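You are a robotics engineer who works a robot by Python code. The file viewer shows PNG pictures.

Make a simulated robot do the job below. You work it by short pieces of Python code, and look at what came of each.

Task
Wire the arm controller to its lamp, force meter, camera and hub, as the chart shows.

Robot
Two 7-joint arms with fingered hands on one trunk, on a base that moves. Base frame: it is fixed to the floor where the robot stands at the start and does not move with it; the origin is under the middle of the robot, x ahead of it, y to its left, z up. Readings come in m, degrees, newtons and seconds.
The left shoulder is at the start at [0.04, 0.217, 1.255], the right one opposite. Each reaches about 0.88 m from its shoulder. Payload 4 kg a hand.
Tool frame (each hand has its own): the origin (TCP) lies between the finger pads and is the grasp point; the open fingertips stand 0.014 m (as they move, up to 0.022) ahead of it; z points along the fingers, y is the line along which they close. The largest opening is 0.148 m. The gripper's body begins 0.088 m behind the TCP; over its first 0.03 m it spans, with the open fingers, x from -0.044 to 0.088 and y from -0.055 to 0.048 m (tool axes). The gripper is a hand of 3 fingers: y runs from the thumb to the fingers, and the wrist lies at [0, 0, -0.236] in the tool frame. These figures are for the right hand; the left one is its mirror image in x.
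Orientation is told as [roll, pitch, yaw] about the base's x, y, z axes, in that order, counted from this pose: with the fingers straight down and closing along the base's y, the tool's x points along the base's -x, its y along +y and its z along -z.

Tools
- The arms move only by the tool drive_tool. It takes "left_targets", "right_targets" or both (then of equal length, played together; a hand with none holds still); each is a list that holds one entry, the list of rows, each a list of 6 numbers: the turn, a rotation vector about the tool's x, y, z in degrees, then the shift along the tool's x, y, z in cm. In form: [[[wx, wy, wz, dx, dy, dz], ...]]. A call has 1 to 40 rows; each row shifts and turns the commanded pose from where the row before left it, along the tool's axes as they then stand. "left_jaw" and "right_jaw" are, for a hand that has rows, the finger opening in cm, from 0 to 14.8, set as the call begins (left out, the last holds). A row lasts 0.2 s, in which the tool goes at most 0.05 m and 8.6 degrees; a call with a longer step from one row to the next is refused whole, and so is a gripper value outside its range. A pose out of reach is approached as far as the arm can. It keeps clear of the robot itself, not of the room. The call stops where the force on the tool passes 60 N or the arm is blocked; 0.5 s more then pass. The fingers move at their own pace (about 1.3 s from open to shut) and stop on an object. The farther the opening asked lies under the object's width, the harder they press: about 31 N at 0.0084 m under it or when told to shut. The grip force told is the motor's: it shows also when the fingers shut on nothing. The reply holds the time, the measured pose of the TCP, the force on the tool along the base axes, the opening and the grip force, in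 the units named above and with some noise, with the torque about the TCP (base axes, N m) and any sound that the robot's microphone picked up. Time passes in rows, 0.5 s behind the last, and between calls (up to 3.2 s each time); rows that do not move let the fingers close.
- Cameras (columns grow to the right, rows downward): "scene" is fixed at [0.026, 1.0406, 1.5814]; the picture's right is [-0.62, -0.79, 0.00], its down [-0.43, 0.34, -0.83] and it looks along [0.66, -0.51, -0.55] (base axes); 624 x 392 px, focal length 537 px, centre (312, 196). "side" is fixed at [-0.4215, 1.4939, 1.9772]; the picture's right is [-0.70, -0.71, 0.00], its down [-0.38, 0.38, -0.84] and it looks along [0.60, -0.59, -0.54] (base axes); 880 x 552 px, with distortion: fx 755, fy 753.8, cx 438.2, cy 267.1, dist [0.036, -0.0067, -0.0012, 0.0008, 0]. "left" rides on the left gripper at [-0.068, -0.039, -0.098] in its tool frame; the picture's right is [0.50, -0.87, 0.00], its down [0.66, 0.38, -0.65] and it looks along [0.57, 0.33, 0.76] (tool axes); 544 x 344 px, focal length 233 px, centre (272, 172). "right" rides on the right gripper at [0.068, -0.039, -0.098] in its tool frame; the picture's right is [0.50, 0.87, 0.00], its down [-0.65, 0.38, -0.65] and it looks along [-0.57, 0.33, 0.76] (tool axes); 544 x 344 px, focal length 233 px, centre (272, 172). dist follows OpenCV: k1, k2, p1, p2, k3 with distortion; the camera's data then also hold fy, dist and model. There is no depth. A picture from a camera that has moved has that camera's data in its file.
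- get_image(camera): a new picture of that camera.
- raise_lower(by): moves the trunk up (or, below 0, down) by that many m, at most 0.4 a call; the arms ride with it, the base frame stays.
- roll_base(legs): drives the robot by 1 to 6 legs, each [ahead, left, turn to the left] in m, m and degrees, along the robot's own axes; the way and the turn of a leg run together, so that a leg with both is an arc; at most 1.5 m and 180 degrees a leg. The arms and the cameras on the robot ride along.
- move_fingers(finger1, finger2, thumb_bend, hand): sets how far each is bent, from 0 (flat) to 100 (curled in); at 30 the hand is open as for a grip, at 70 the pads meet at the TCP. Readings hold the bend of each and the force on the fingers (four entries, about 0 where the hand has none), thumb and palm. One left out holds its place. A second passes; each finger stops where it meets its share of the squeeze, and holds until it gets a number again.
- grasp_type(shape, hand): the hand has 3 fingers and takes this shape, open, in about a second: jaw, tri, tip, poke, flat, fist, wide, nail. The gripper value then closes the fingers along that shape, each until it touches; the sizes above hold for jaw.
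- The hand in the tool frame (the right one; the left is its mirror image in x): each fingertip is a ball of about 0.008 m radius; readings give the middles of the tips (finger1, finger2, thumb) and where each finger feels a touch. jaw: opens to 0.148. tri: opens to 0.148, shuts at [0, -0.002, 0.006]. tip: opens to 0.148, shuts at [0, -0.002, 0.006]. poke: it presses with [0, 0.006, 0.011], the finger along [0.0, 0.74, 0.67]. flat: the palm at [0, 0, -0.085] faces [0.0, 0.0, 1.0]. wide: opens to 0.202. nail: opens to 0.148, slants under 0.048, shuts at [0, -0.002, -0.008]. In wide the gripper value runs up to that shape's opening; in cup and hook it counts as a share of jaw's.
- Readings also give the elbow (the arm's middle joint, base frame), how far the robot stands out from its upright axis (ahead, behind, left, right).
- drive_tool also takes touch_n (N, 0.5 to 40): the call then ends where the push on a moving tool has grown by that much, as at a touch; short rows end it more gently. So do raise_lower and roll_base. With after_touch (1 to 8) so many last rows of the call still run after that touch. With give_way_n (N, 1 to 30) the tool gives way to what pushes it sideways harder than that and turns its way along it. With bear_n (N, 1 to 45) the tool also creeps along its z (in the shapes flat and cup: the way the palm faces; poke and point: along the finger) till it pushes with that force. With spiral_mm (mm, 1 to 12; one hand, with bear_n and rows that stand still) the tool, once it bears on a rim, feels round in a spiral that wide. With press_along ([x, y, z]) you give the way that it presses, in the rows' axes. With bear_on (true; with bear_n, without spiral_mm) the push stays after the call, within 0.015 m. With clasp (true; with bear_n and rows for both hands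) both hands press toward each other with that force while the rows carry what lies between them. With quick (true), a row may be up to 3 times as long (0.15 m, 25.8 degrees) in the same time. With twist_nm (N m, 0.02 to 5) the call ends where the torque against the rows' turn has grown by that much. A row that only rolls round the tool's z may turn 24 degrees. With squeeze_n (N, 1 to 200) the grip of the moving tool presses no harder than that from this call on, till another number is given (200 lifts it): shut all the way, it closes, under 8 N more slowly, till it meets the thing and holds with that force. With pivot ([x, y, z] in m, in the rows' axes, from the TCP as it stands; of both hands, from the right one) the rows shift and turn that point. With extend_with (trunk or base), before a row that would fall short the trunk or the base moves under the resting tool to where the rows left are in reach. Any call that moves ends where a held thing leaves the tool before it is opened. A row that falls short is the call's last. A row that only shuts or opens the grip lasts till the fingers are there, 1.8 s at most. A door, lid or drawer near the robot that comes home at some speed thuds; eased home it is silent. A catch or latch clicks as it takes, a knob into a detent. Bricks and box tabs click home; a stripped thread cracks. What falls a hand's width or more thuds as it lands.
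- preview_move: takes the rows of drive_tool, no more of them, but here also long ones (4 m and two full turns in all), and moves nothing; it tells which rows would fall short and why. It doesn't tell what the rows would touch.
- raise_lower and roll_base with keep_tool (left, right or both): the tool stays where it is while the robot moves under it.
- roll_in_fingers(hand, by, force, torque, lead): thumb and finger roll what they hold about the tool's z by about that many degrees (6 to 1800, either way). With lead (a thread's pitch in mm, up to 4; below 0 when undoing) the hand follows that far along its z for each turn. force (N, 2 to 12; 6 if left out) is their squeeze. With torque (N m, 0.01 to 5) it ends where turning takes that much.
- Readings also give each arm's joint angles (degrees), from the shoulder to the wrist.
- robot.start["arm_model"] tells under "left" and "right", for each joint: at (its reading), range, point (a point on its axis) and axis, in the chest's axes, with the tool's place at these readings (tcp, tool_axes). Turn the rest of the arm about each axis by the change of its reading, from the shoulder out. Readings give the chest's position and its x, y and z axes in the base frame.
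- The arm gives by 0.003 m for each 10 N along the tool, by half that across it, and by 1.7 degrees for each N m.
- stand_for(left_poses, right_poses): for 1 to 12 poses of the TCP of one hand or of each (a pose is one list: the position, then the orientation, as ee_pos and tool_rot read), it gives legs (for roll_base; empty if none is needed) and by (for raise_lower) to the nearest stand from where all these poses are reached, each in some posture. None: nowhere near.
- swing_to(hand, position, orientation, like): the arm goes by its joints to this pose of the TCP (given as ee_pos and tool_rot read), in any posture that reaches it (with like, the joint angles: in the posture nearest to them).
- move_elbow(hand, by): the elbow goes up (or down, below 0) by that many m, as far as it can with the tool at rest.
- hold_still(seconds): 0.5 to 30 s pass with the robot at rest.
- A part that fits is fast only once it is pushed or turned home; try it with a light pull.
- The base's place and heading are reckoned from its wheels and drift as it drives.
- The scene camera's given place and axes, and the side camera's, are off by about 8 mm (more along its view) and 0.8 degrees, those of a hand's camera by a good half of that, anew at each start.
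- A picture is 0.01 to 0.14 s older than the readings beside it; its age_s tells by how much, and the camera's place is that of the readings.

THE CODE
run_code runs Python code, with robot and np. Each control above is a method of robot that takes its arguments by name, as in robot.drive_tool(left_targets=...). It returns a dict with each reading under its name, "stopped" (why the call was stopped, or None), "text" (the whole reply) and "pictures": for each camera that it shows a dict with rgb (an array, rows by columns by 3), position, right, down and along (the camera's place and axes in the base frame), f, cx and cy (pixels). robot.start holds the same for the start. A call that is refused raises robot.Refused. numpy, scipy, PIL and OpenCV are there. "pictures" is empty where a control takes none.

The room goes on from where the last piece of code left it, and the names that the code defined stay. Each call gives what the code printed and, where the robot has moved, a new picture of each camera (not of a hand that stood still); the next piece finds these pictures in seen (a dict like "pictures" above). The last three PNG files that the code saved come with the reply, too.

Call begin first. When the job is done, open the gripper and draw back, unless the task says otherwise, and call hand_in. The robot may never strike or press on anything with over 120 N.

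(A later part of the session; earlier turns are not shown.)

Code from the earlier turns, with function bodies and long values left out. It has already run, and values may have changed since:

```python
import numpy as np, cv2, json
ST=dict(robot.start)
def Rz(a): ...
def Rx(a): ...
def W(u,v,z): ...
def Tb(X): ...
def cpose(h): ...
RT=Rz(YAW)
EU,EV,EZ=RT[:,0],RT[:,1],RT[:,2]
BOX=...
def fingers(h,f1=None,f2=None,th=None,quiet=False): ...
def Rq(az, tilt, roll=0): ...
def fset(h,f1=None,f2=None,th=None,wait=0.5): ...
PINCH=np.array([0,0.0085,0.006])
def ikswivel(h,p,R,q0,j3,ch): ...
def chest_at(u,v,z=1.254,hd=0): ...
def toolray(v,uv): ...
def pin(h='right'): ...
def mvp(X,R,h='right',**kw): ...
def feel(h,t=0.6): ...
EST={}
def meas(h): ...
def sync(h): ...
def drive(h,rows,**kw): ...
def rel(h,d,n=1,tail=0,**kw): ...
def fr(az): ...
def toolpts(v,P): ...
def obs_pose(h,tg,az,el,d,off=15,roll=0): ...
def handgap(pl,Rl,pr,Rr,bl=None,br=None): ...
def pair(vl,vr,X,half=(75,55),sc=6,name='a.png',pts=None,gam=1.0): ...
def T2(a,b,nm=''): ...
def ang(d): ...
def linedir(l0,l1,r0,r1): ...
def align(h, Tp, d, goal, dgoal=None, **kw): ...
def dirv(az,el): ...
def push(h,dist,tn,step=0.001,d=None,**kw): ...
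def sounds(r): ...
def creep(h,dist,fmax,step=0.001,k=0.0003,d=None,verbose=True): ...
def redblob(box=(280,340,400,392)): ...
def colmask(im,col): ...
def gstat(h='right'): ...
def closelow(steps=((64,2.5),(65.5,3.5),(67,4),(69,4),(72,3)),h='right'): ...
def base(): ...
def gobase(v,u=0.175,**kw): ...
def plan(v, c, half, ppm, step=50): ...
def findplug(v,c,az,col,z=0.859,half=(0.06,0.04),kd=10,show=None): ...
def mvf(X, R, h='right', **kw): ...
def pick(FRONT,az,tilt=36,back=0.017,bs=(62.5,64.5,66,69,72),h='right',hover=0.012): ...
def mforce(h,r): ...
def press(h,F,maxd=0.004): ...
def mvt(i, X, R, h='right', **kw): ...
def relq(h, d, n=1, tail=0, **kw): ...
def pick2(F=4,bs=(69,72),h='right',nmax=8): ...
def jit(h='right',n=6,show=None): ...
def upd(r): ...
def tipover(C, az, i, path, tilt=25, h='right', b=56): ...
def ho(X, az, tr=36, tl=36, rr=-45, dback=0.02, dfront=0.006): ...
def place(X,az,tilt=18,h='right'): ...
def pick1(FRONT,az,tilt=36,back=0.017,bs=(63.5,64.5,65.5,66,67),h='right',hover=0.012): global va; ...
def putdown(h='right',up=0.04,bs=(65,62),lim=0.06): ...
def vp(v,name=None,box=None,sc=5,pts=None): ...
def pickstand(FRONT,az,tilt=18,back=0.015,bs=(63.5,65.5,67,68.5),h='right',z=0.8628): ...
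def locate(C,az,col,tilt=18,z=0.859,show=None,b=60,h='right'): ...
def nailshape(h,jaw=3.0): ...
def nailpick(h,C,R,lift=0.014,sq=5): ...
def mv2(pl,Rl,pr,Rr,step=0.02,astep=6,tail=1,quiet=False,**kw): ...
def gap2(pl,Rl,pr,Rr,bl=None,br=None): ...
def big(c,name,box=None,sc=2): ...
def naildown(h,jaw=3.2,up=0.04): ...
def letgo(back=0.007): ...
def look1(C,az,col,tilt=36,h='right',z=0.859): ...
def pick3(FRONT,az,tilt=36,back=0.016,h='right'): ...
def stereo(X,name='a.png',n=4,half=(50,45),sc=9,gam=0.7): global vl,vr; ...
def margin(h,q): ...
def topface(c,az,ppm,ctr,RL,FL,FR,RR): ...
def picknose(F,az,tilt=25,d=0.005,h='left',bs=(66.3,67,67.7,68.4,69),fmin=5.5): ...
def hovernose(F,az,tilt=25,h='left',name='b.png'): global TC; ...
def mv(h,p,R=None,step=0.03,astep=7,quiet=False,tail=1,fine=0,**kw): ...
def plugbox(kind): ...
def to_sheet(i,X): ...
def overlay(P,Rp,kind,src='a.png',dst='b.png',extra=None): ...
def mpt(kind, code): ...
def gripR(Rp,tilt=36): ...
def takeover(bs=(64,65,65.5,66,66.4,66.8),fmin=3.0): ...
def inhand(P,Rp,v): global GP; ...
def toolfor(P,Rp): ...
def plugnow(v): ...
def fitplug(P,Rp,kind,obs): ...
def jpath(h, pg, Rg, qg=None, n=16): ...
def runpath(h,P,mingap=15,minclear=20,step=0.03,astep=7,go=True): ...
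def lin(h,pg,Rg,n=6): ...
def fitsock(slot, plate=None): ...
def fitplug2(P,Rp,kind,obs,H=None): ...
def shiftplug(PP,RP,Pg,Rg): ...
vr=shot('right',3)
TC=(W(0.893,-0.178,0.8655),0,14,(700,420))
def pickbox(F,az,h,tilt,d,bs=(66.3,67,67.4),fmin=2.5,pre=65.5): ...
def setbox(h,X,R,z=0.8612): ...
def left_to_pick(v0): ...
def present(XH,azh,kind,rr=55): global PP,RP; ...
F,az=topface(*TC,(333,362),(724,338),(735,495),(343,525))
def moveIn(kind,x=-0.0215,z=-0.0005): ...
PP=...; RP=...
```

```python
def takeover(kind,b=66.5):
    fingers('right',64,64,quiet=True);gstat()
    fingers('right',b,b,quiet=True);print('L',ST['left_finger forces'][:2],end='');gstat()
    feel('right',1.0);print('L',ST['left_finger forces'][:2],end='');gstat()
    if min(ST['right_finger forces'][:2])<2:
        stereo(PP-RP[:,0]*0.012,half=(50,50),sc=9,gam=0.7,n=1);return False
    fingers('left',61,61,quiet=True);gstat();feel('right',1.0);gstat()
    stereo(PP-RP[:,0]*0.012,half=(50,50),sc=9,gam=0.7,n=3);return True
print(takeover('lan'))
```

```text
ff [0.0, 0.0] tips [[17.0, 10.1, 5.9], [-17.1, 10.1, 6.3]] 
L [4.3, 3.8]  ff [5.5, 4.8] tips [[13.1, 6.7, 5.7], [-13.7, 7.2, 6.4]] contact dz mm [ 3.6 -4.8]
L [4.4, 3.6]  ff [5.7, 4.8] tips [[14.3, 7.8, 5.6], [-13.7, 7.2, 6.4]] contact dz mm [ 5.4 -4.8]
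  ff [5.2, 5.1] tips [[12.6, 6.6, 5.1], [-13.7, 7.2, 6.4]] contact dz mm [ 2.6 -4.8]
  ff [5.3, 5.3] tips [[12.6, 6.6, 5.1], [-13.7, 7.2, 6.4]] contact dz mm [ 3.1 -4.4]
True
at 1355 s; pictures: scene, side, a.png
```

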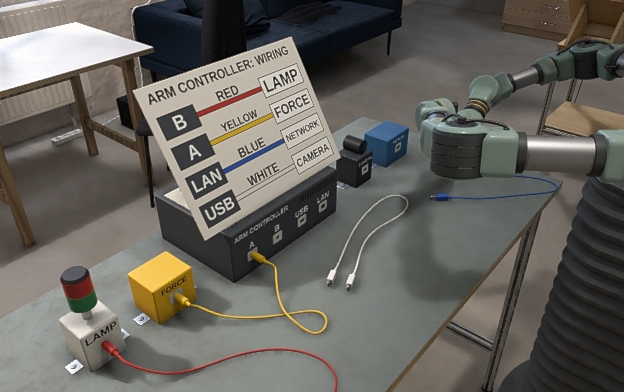

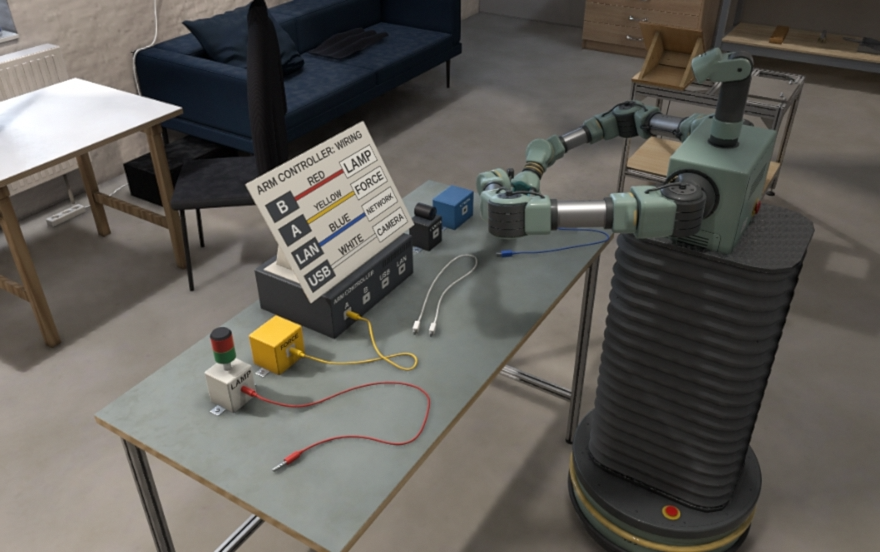

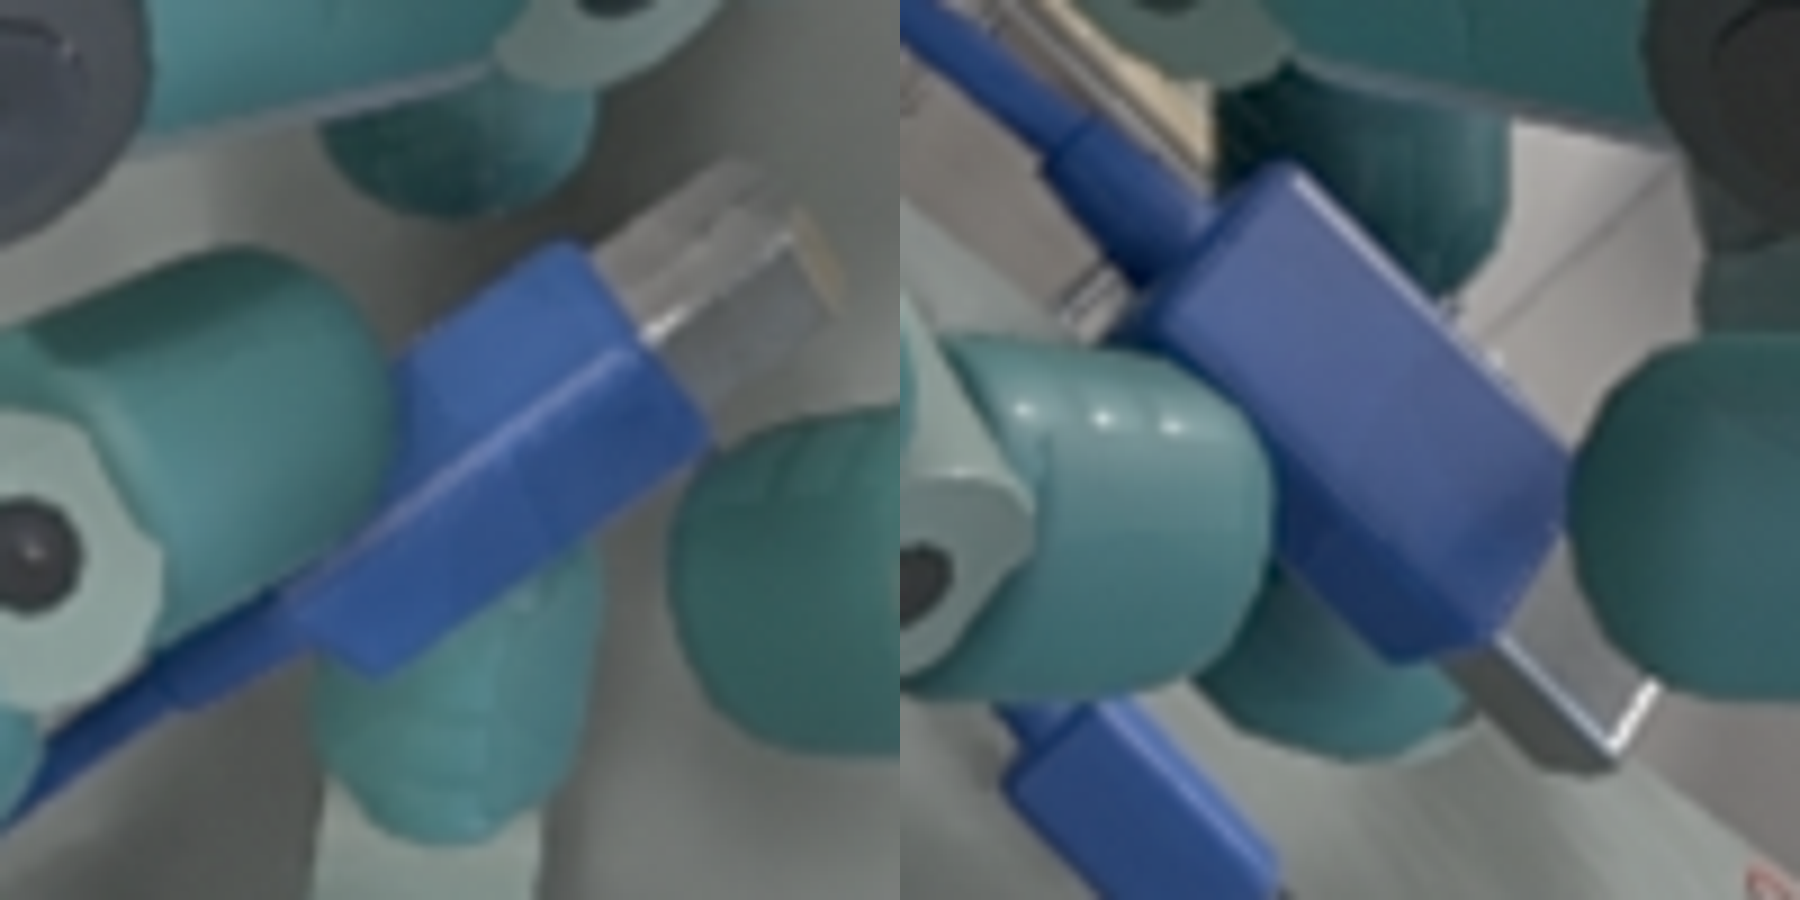

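```python
import inspect
obs=[('r++',(288,608)),('f++',(635,345)),('f+-',(570,235)),('r-+',(380,682)),('f-+',(715,435)),('t++',(792,238)),('e',(175,690)),
('r-+',(1150,318)),('r++',(1290,158)),('f--',(1398,662)),('f-+',(1482,640)),('t-+',(1612,755)),('e',(1062,140))]
obs=[(c,np.array(q,float)) for c,q in obs]
PP,RP=fitplug2(PP,RP,'lan',obs);inhand(PP,RP,vr);overlay(PP,RP,'lan')
print(Tb(PP))
print(BOX, PINCH)
```

```text
epi mm 2.6 scale 1.024 res px [-1.2  1.3  1.6  0.6 -0.8 -1.   0.3  0.4  1.   0.7 -0.2 -0.5 -0.5 -1.1  0.7  0.2  0.1  0.4 -0.8  0.3  0.3 -0.  -1.1 -1.3  0.3  0.8]
plug roll,pitch,yaw [52.  19.3 43.4] plug in nominal grip frame: pinch at mm [-22.3  -1.8  -1.1] turn deg [ 2.5 -1.1 -0.8]
[ 0.7667 -0.1474  0.9135]
{'ctrl': [(0.8935, 1.12), (0.146, 0.48), (0.8, 0.972)], 'cam': [(0.915, 0.99), (-0.045, 0.03), (0.8, 0.99)], 'net': [(0.915, 1.02), (-0.23, -0.11), (0.8, 0.94)], 'force': [(0.91, 1.0), (0.57, 0.67), (0.8, 0.945)], 'lamp': [(0.91, 1.0), (0.72, 0.8), (0.8, 1.05)], 'plugL': [(0.85, 0.92), (0.742, 0.768), (0.85, 0.906)], 'plugA': [(0.83, 0.9), (0.413, 0.44), (0.85, 0.906)], 'plugF': [(0.86, 0.92), (0.588, 0.615), (0.85, 0.906)]} [0.     0.0085 0.006 ]
at 1355 s; pictures: b.png
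```

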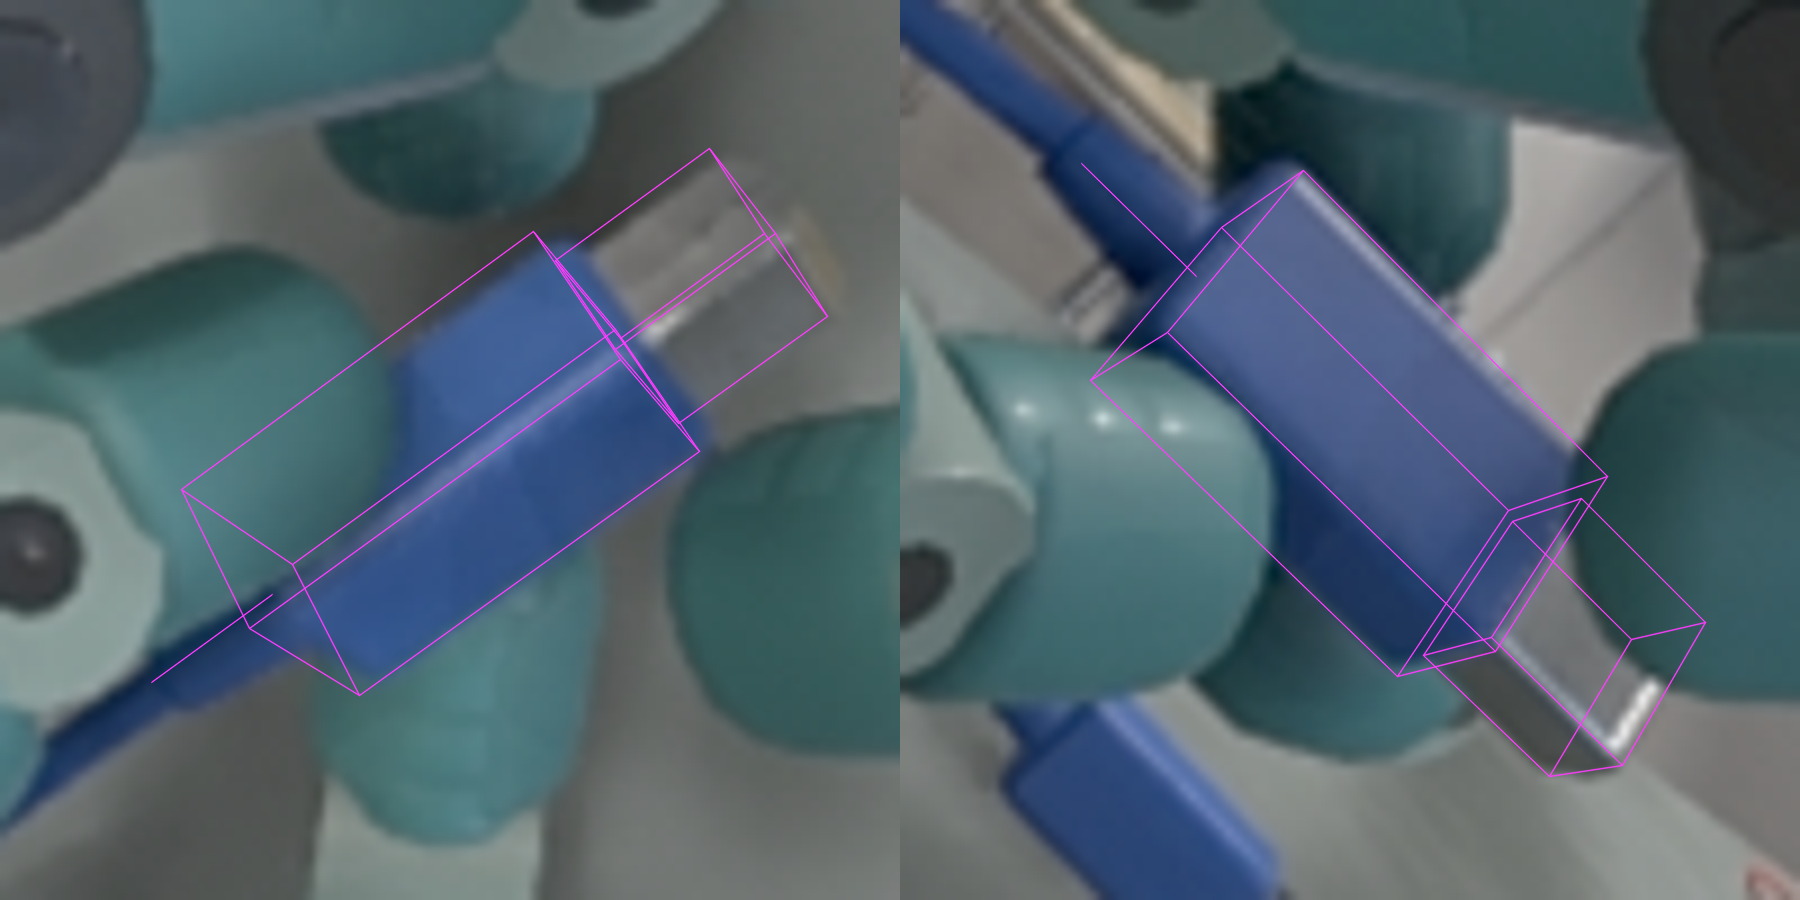

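```python
sync('left');sync('right')
R=EST['left'][1]
rel('left',-R[:,2]*0.02,5);gstat('right')
rel('left',-R[:,2]*0.06,4,tail=1);gstat('right')
print(Tb(EST['left'][0]),ST['left_joint angles'])
ok=runpath('left',lin('left',W(0.72,0.08,1.05),EST['left'][1]),mingap=15)
S=W(0.9125,-0.169,0.896)
pl,Rl=obs_pose('left',S-EU*0.02,-60,15,0.25,off=20)
if ok: ok=runpath('left',jpath('left',W(0.73,0.05,1.03),Rl,[63,35,-62,90,-116,58,92],n=24),mingap=25)
gstat('right');print(ok)
```

```text
ff [5.2, 5.2] tips [[12.6, 6.6, 5.1], [-13.7, 7.2, 6.4]] contact dz mm [ 3.3 -4. ]
  ff [5.3, 5.2] tips [[12.6, 6.6, 5.1], [-13.7, 7.2, 6.4]] contact dz mm [ 3.6 -3.5]
[ 0.7464 -0.0964  0.9825] [94.2, 43.7, -99.8, 99.9, -79.4, 53.3, -108.4]
gap 97 clear ('table/f2', 113.8) 12 rows; every row is in reach
at [0.7204 0.0793 1.0494] err [ 0.4 -0.7 -0.6] [100.7, 63.9, -96.9, 95.7, -73.4, 77.7, -136.5]
goal joints [ 58.  67. -51. 111. -95.  61.  79.] 0.0
gap 207 clear ('ctrl/f1', 149.4) 48 rows; every row is in reach
at [0.7293 0.0521 1.03  ] err [-0.7  2.1 -0. ] [109.2, 69.7, -116.5, 112.6, -65.9, 34.8, 73.5]
  ff [5.3, 5.2] tips [[12.6, 6.6, 5.1], [-13.7, 7.2, 6.4]] contact dz mm [ 3.6 -4.5]
True
at 1373 s; pictures: scene, left, side
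```

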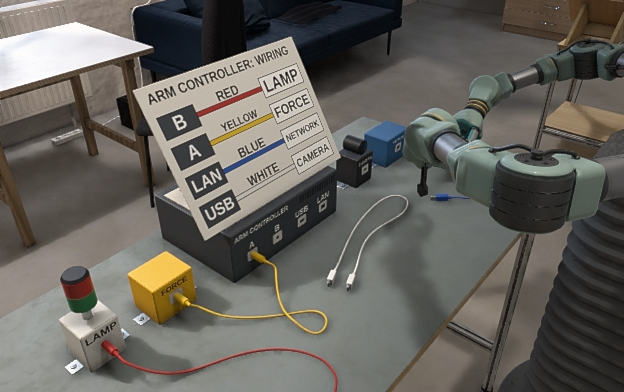

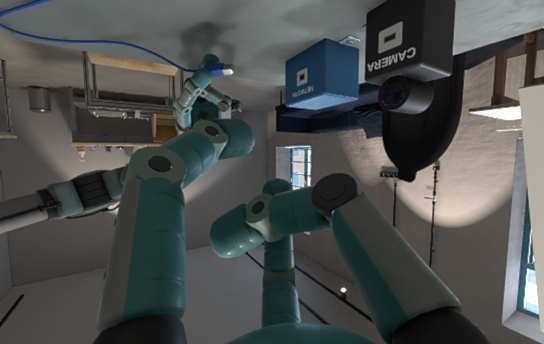

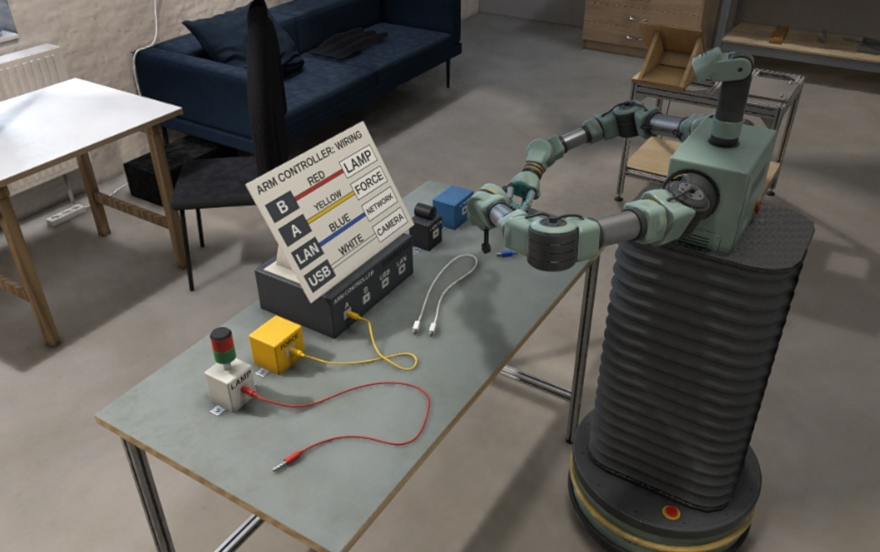

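```python
fset('left',None,None,45,1.0);fset('left',45,100,None,2.0)
ok=runpath('right',lin('right',*toolfor(W(0.83,-0.165,0.905),RT),n=10),step=0.008,astep=3);gstat()
if ok: ok=runpath('right',lin('right',*toolfor(S-EU*0.03,RT)),step=0.006,minclear=10);gstat()
if ok: ok=runpath('left',lin('left',pl,Rl))
if ok:
    stereo(S-EU*0.02,half=(50,45),sc=9,gam=0.7);overlay(*plugnow(vr),'lan',extra=[S])
```

```text
left bend [61.0, 61.0, 45.0] ff [0.0, 0.0, 0.0, 0.1, 0.0, 0.0] gf 0.2 tips [[-21.6, 12.3, 5.6], [22.2, 12.4, 6.1], [0.2, -53.8, 6.3]] F [-0.2  0.1 -0. ]
left bend [45.0, 100.0, 40.0] ff [0.0, 0.0, 0.1, 0.0, 0.1, 0.1] gf 0.1 tips [[-47.5, 26.6, 5.9], [-18.1, -9.6, -46.9], [0.1, -41.3, -0.6]] F [-0.  0.  0.]
gap 151 clear ('table/f1', 36.3) 30 rows; every row is in reach
at [ 0.8107 -0.1652  0.9136] err [-0.5  1.1 -0. ] [103.0, 4.3, -121.9, 94.2, -138.6, 73.2, 80.7]
  ff [5.1, 5.2] tips [[12.6, 6.6, 5.1], [-13.7, 7.2, 6.4]] contact dz mm [0.6 1.3]
gap 153 clear ('table/f2', 35.8) 12 rows; every row is in reach
at [ 0.8643 -0.173   0.9042] err [ 0.6 -2.7 -0.4] [99.8, 3.7, -122.1, 80.9, -132.3, 66.3, 71.5]
  ff [5.2, 5.2] tips [[12.6, 6.6, 5.1], [-13.7, 7.2, 6.4]] contact dz mm [-0.3 -0. ]
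gap 37 clear ('cam/th', 35.3) 6 rows; every row is in reach
at [ 0.8323 -0.0686  0.965 ] err [ 0.9  0.2 -1.1] [97.4, 43.3, -115.7, 93.9, -61.9, 20.3, 80.7]
at 1391 s; pictures: scene, right, left, side, a.png, b.png
```

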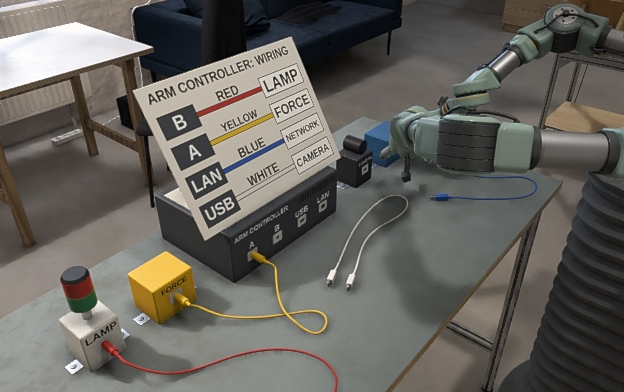

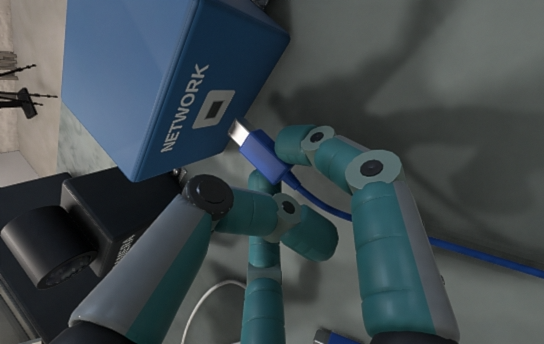

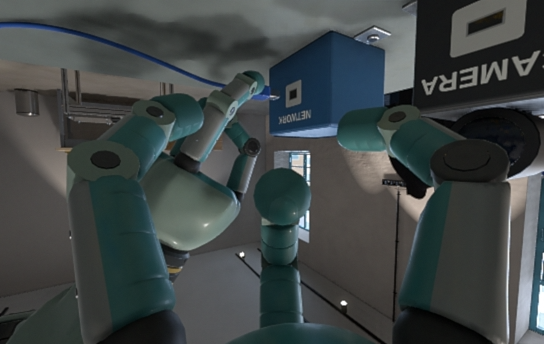

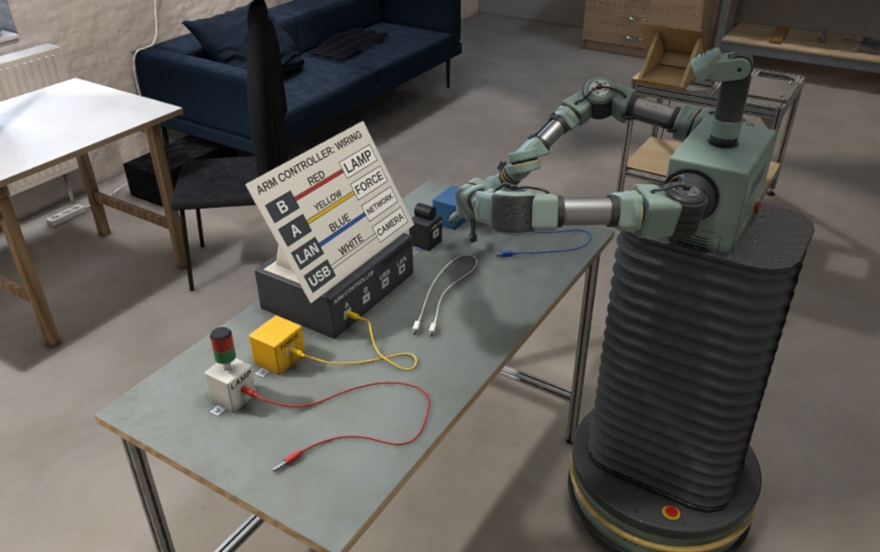

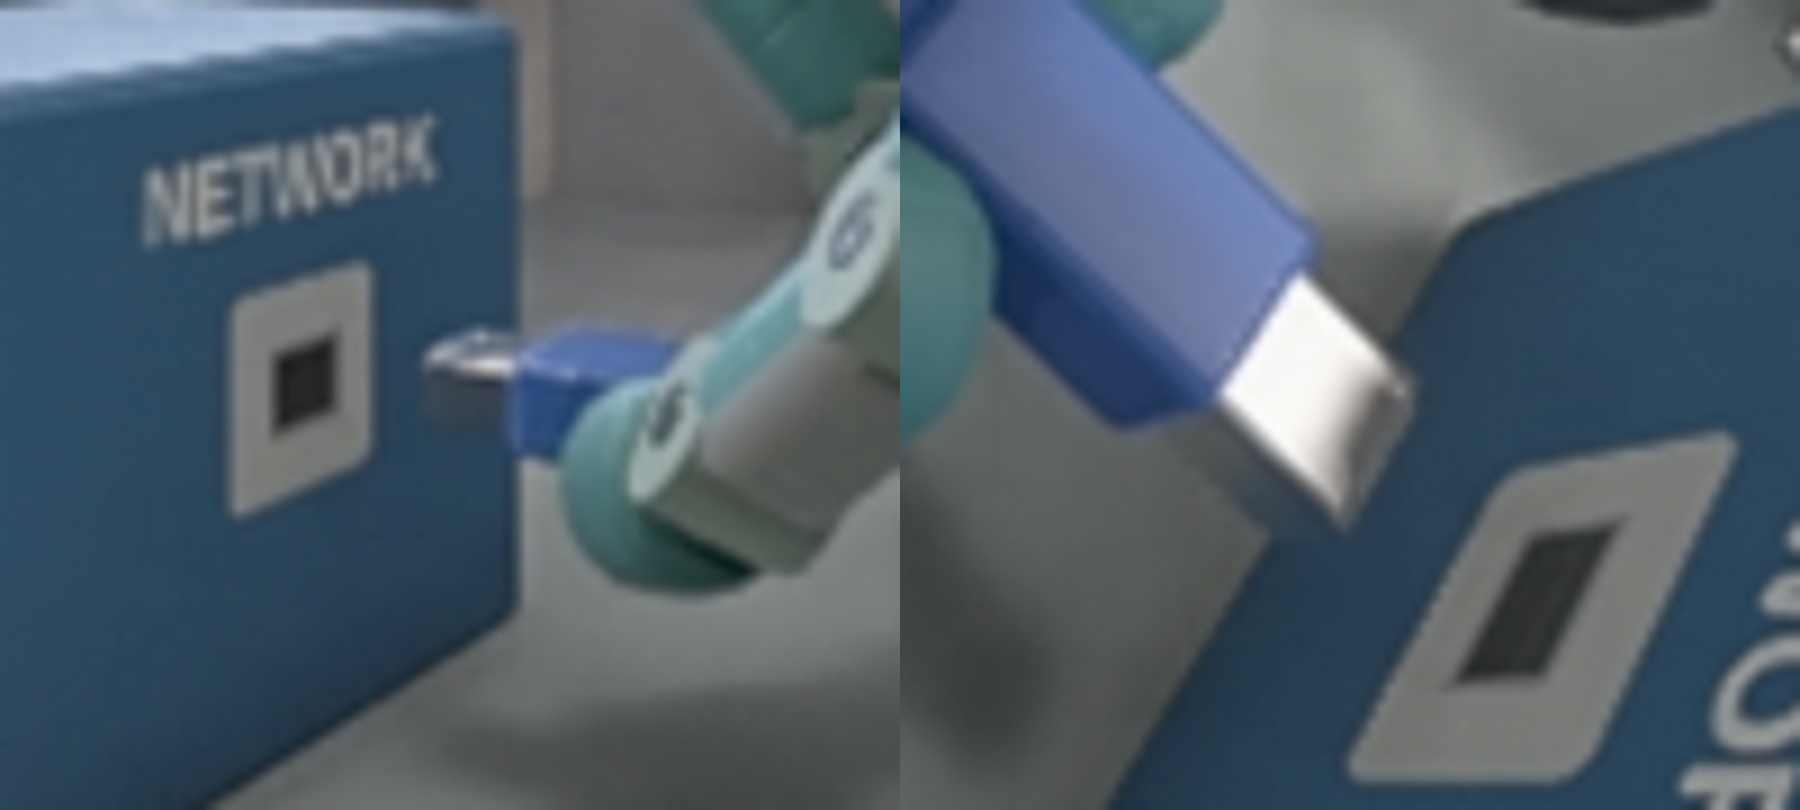

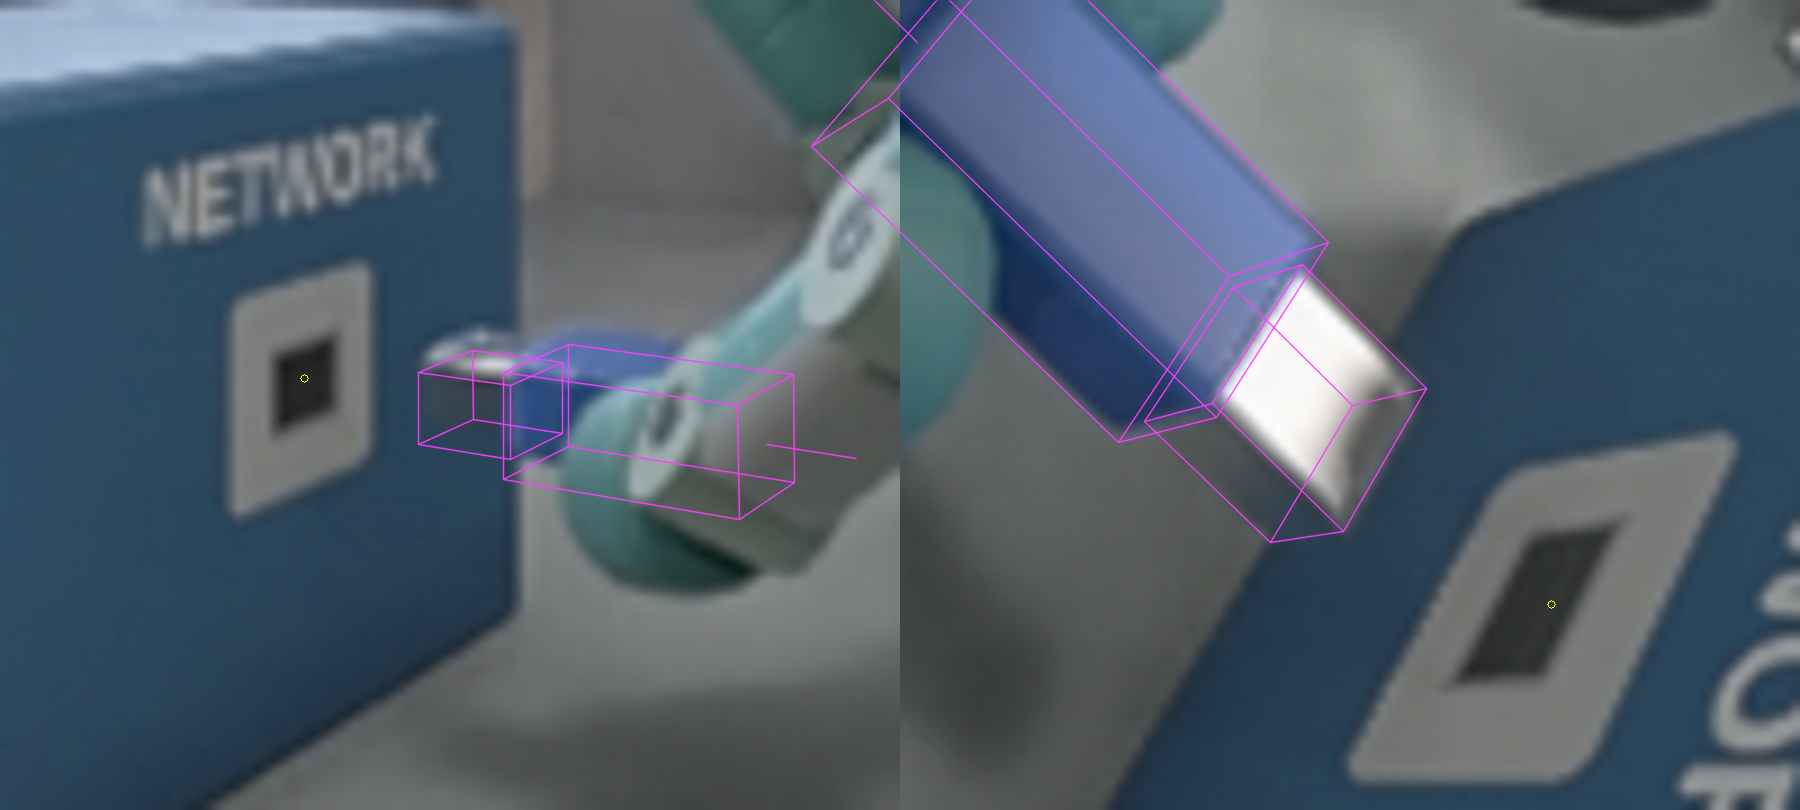

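```python
H=fitsock([((273,347),(1545,680)),((337,328),(1627,517)),((337,410),(1533,530)),((273,438),(1448,688))],
 [((230,300),(1580,783)),((373,258),(1742,428)),((373,460),(1503,472)),((230,523),(1342,783))])
def OB(l): return [(c,np.array(q,float)) for c,q in l]
PP,RP=fitplug2(*plugnow(vr),'lan',OB([('f++',(519,361)),('f+-',(519,455)),('f-+',(575,325)),('t++',(438,358)),('t+-',(438,418)),('t-+',(484,333)),
 ('f++',(1212,402)),('f+-',(1122,430)),('f-+',(1315,243)),('t++',(1335,515)),('t-+',(1405,378))]),H)
overlay(PP,RP,'lan',extra=[H]);print(Tb(H))
old=GP;inhand(PP,RP,vr)
```

```text
slot [ 0.9122 -0.1694  0.8953] w 13.8 h 9.9 epi [-0.41 -0.31 -0.28 -0.04]
plate [ 0.9132 -0.1701  0.8943] edge [-36.5 -41.9] up [-0.0002 -0.0003  0.0244]
epi mm 1.6 scale 0.964 res px [-3.2  9.   3.6 -3.  -4.9  0.8  0.8  2.1  5.3 -5.4 -0.9 -4.4  2.5 -4.6  0.9  3.  -2.6  2.2  0.6 -4.1 -1.2  3.2]
plug roll,pitch,yaw [-87.4  -8.5 -28. ] tip-slot mm [-19.4  -7.6   7.5]
[ 0.9127 -0.1698  0.8948]
plug in nominal grip frame: pinch at mm [-21.2  -5.9  -3.8] turn deg [-84.9  -8.4 -29.6]
at 1391 s; pictures: b.png
```

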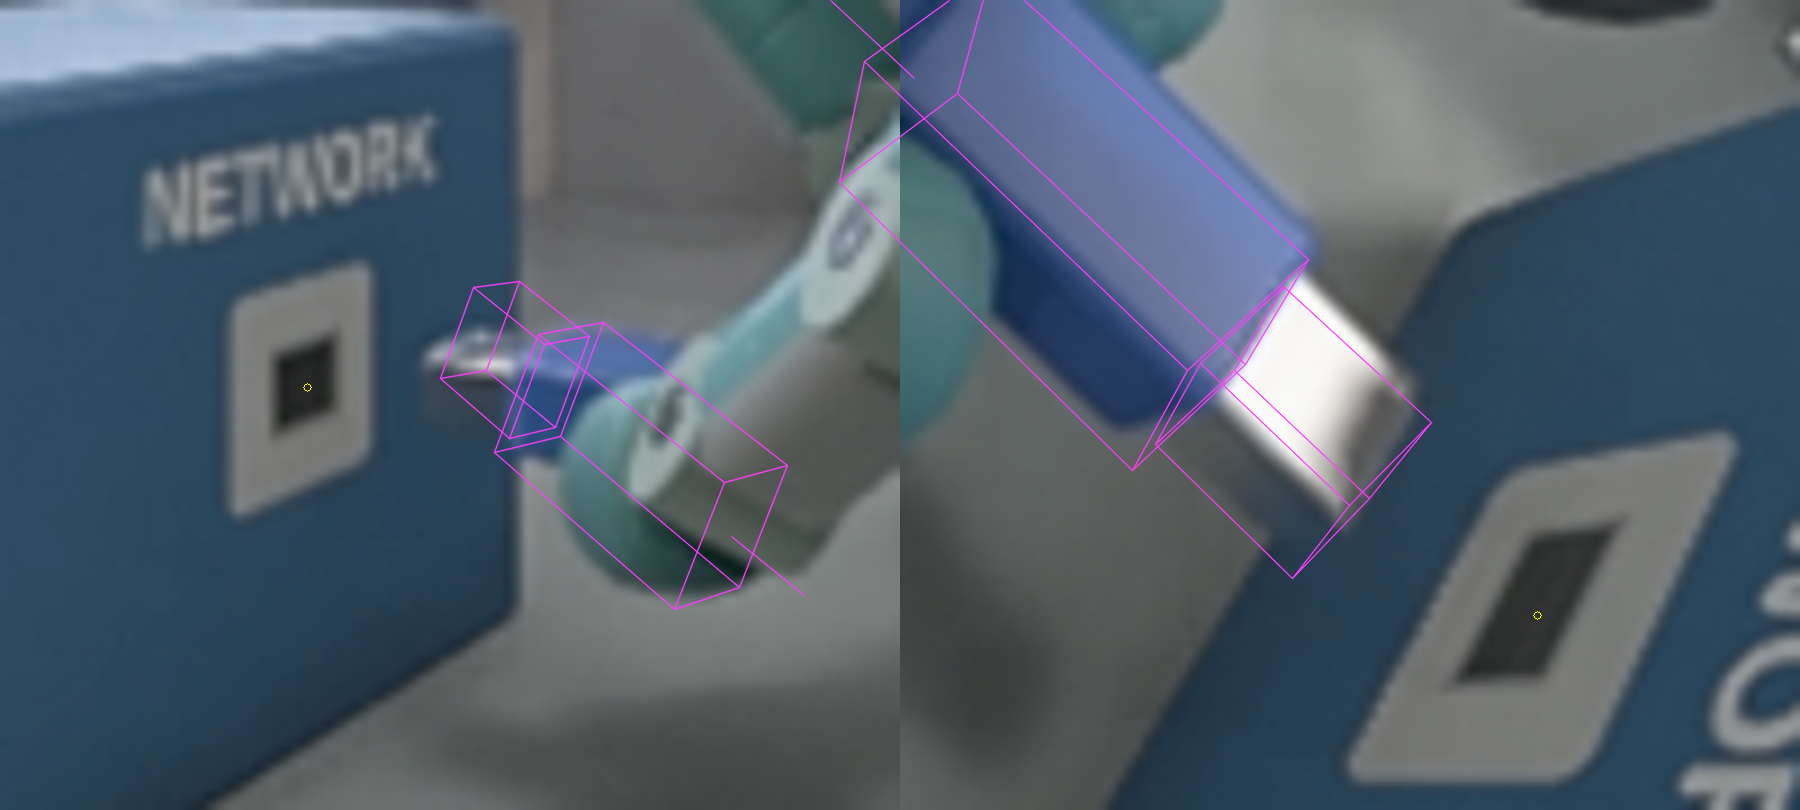

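```python
GP=old
H=fitsock([((273,347),(1627,517)),((337,328),(1545,680)),((337,410),(1448,688)),((273,438),(1533,530))],
 [((230,300),(1742,428)),((373,258),(1580,783)),((373,460),(1342,783)),((230,523),(1503,472))])
PP,RP=fitplug2(*plugnow(vr),'lan',OB([('f++',(519,361)),('f+-',(519,455)),('f-+',(575,325)),('t++',(438,358)),('t+-',(438,418)),('t-+',(484,333)),
 ('f-+',(1212,402)),('f--',(1122,430)),('f++',(1315,243)),('t-+',(1335,515)),('t++',(1405,378))]),H)
overlay(PP,RP,'lan',extra=[H]);print(Tb(H))
inhand(PP,RP,vr)
```

```text
slot [ 0.912  -0.1692  0.8955] w 13.5 h 9.8 epi [-0.34 -0.28 -0.24 -0.02]
plate [ 0.9124 -0.1694  0.8951] edge [89.4 -0.7] up [-0.0002 -0.0001  0.0243]
epi mm 0.5 scale 0.990 res px [-0.6 -0.4 -0.4  0.1  0.   0.1  0.1 -0.2  0.2  0.4  0.7 -0.1  0.3  0.4 -0.3  0.8  0.4 -0.3 -0.5 -0.6  0.1 -0.3]
plug roll,pitch,yaw [-2.5 -0.7 -0.5] tip-slot mm [-18.3  -4.    2.4]
[ 0.9122 -0.1693  0.8953]
plug in nominal grip frame: pinch at mm [-21.7  -0.7  -2.7] turn deg [-0.2 -2.  -1.3]
at 1391 s; pictures: b.png
```

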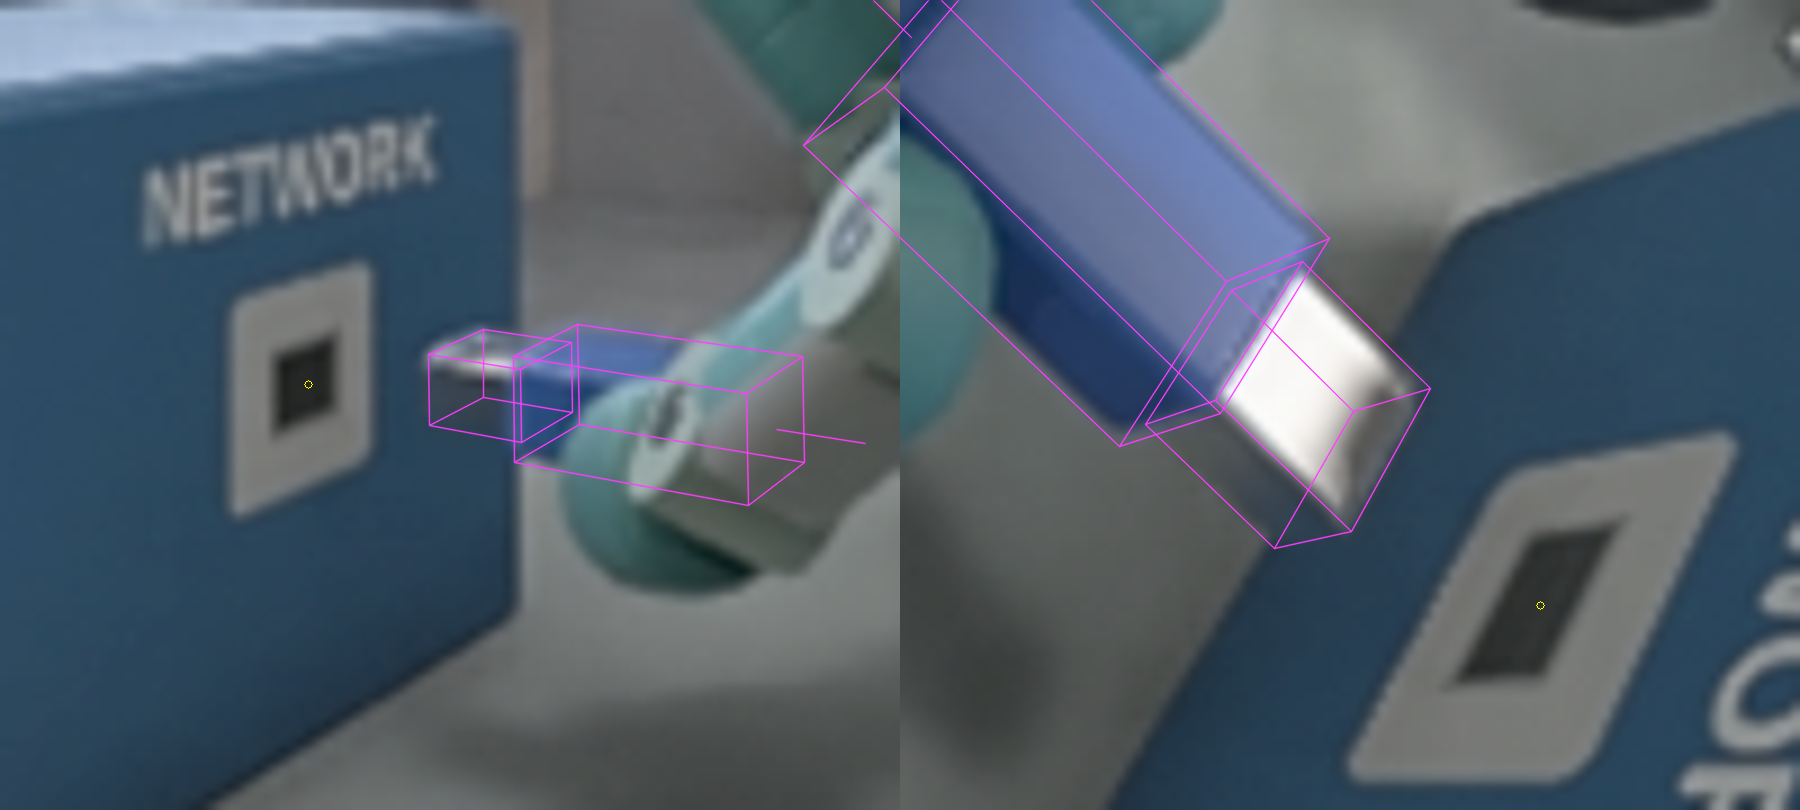

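```python
p,R=shiftplug(PP,RP,H-EU*0.0155,RT)
mv('right',p,R,step=0.002,astep=1,tail=3,touch_n=2);gstat()
stereo(H-EU*0.012,half=(40,36),sc=11,gam=0.7);overlay(*plugnow(vr),'lan',extra=[H])
```

```text
right t 1393.4 uvz [ 0.879  -0.1685  0.9021] F [-0.1  0.6  0.3] err mm [-0.2  1.1 -0.1] deg [ 0.  -0.   0.1] stop None
  ff [5.2, 5.2] tips [[12.6, 6.6, 5.1], [-13.7, 7.2, 6.4]] contact dz mm [-0.1  0.7]
at 1393 s; pictures: scene, right, side, a.png, b.png
```

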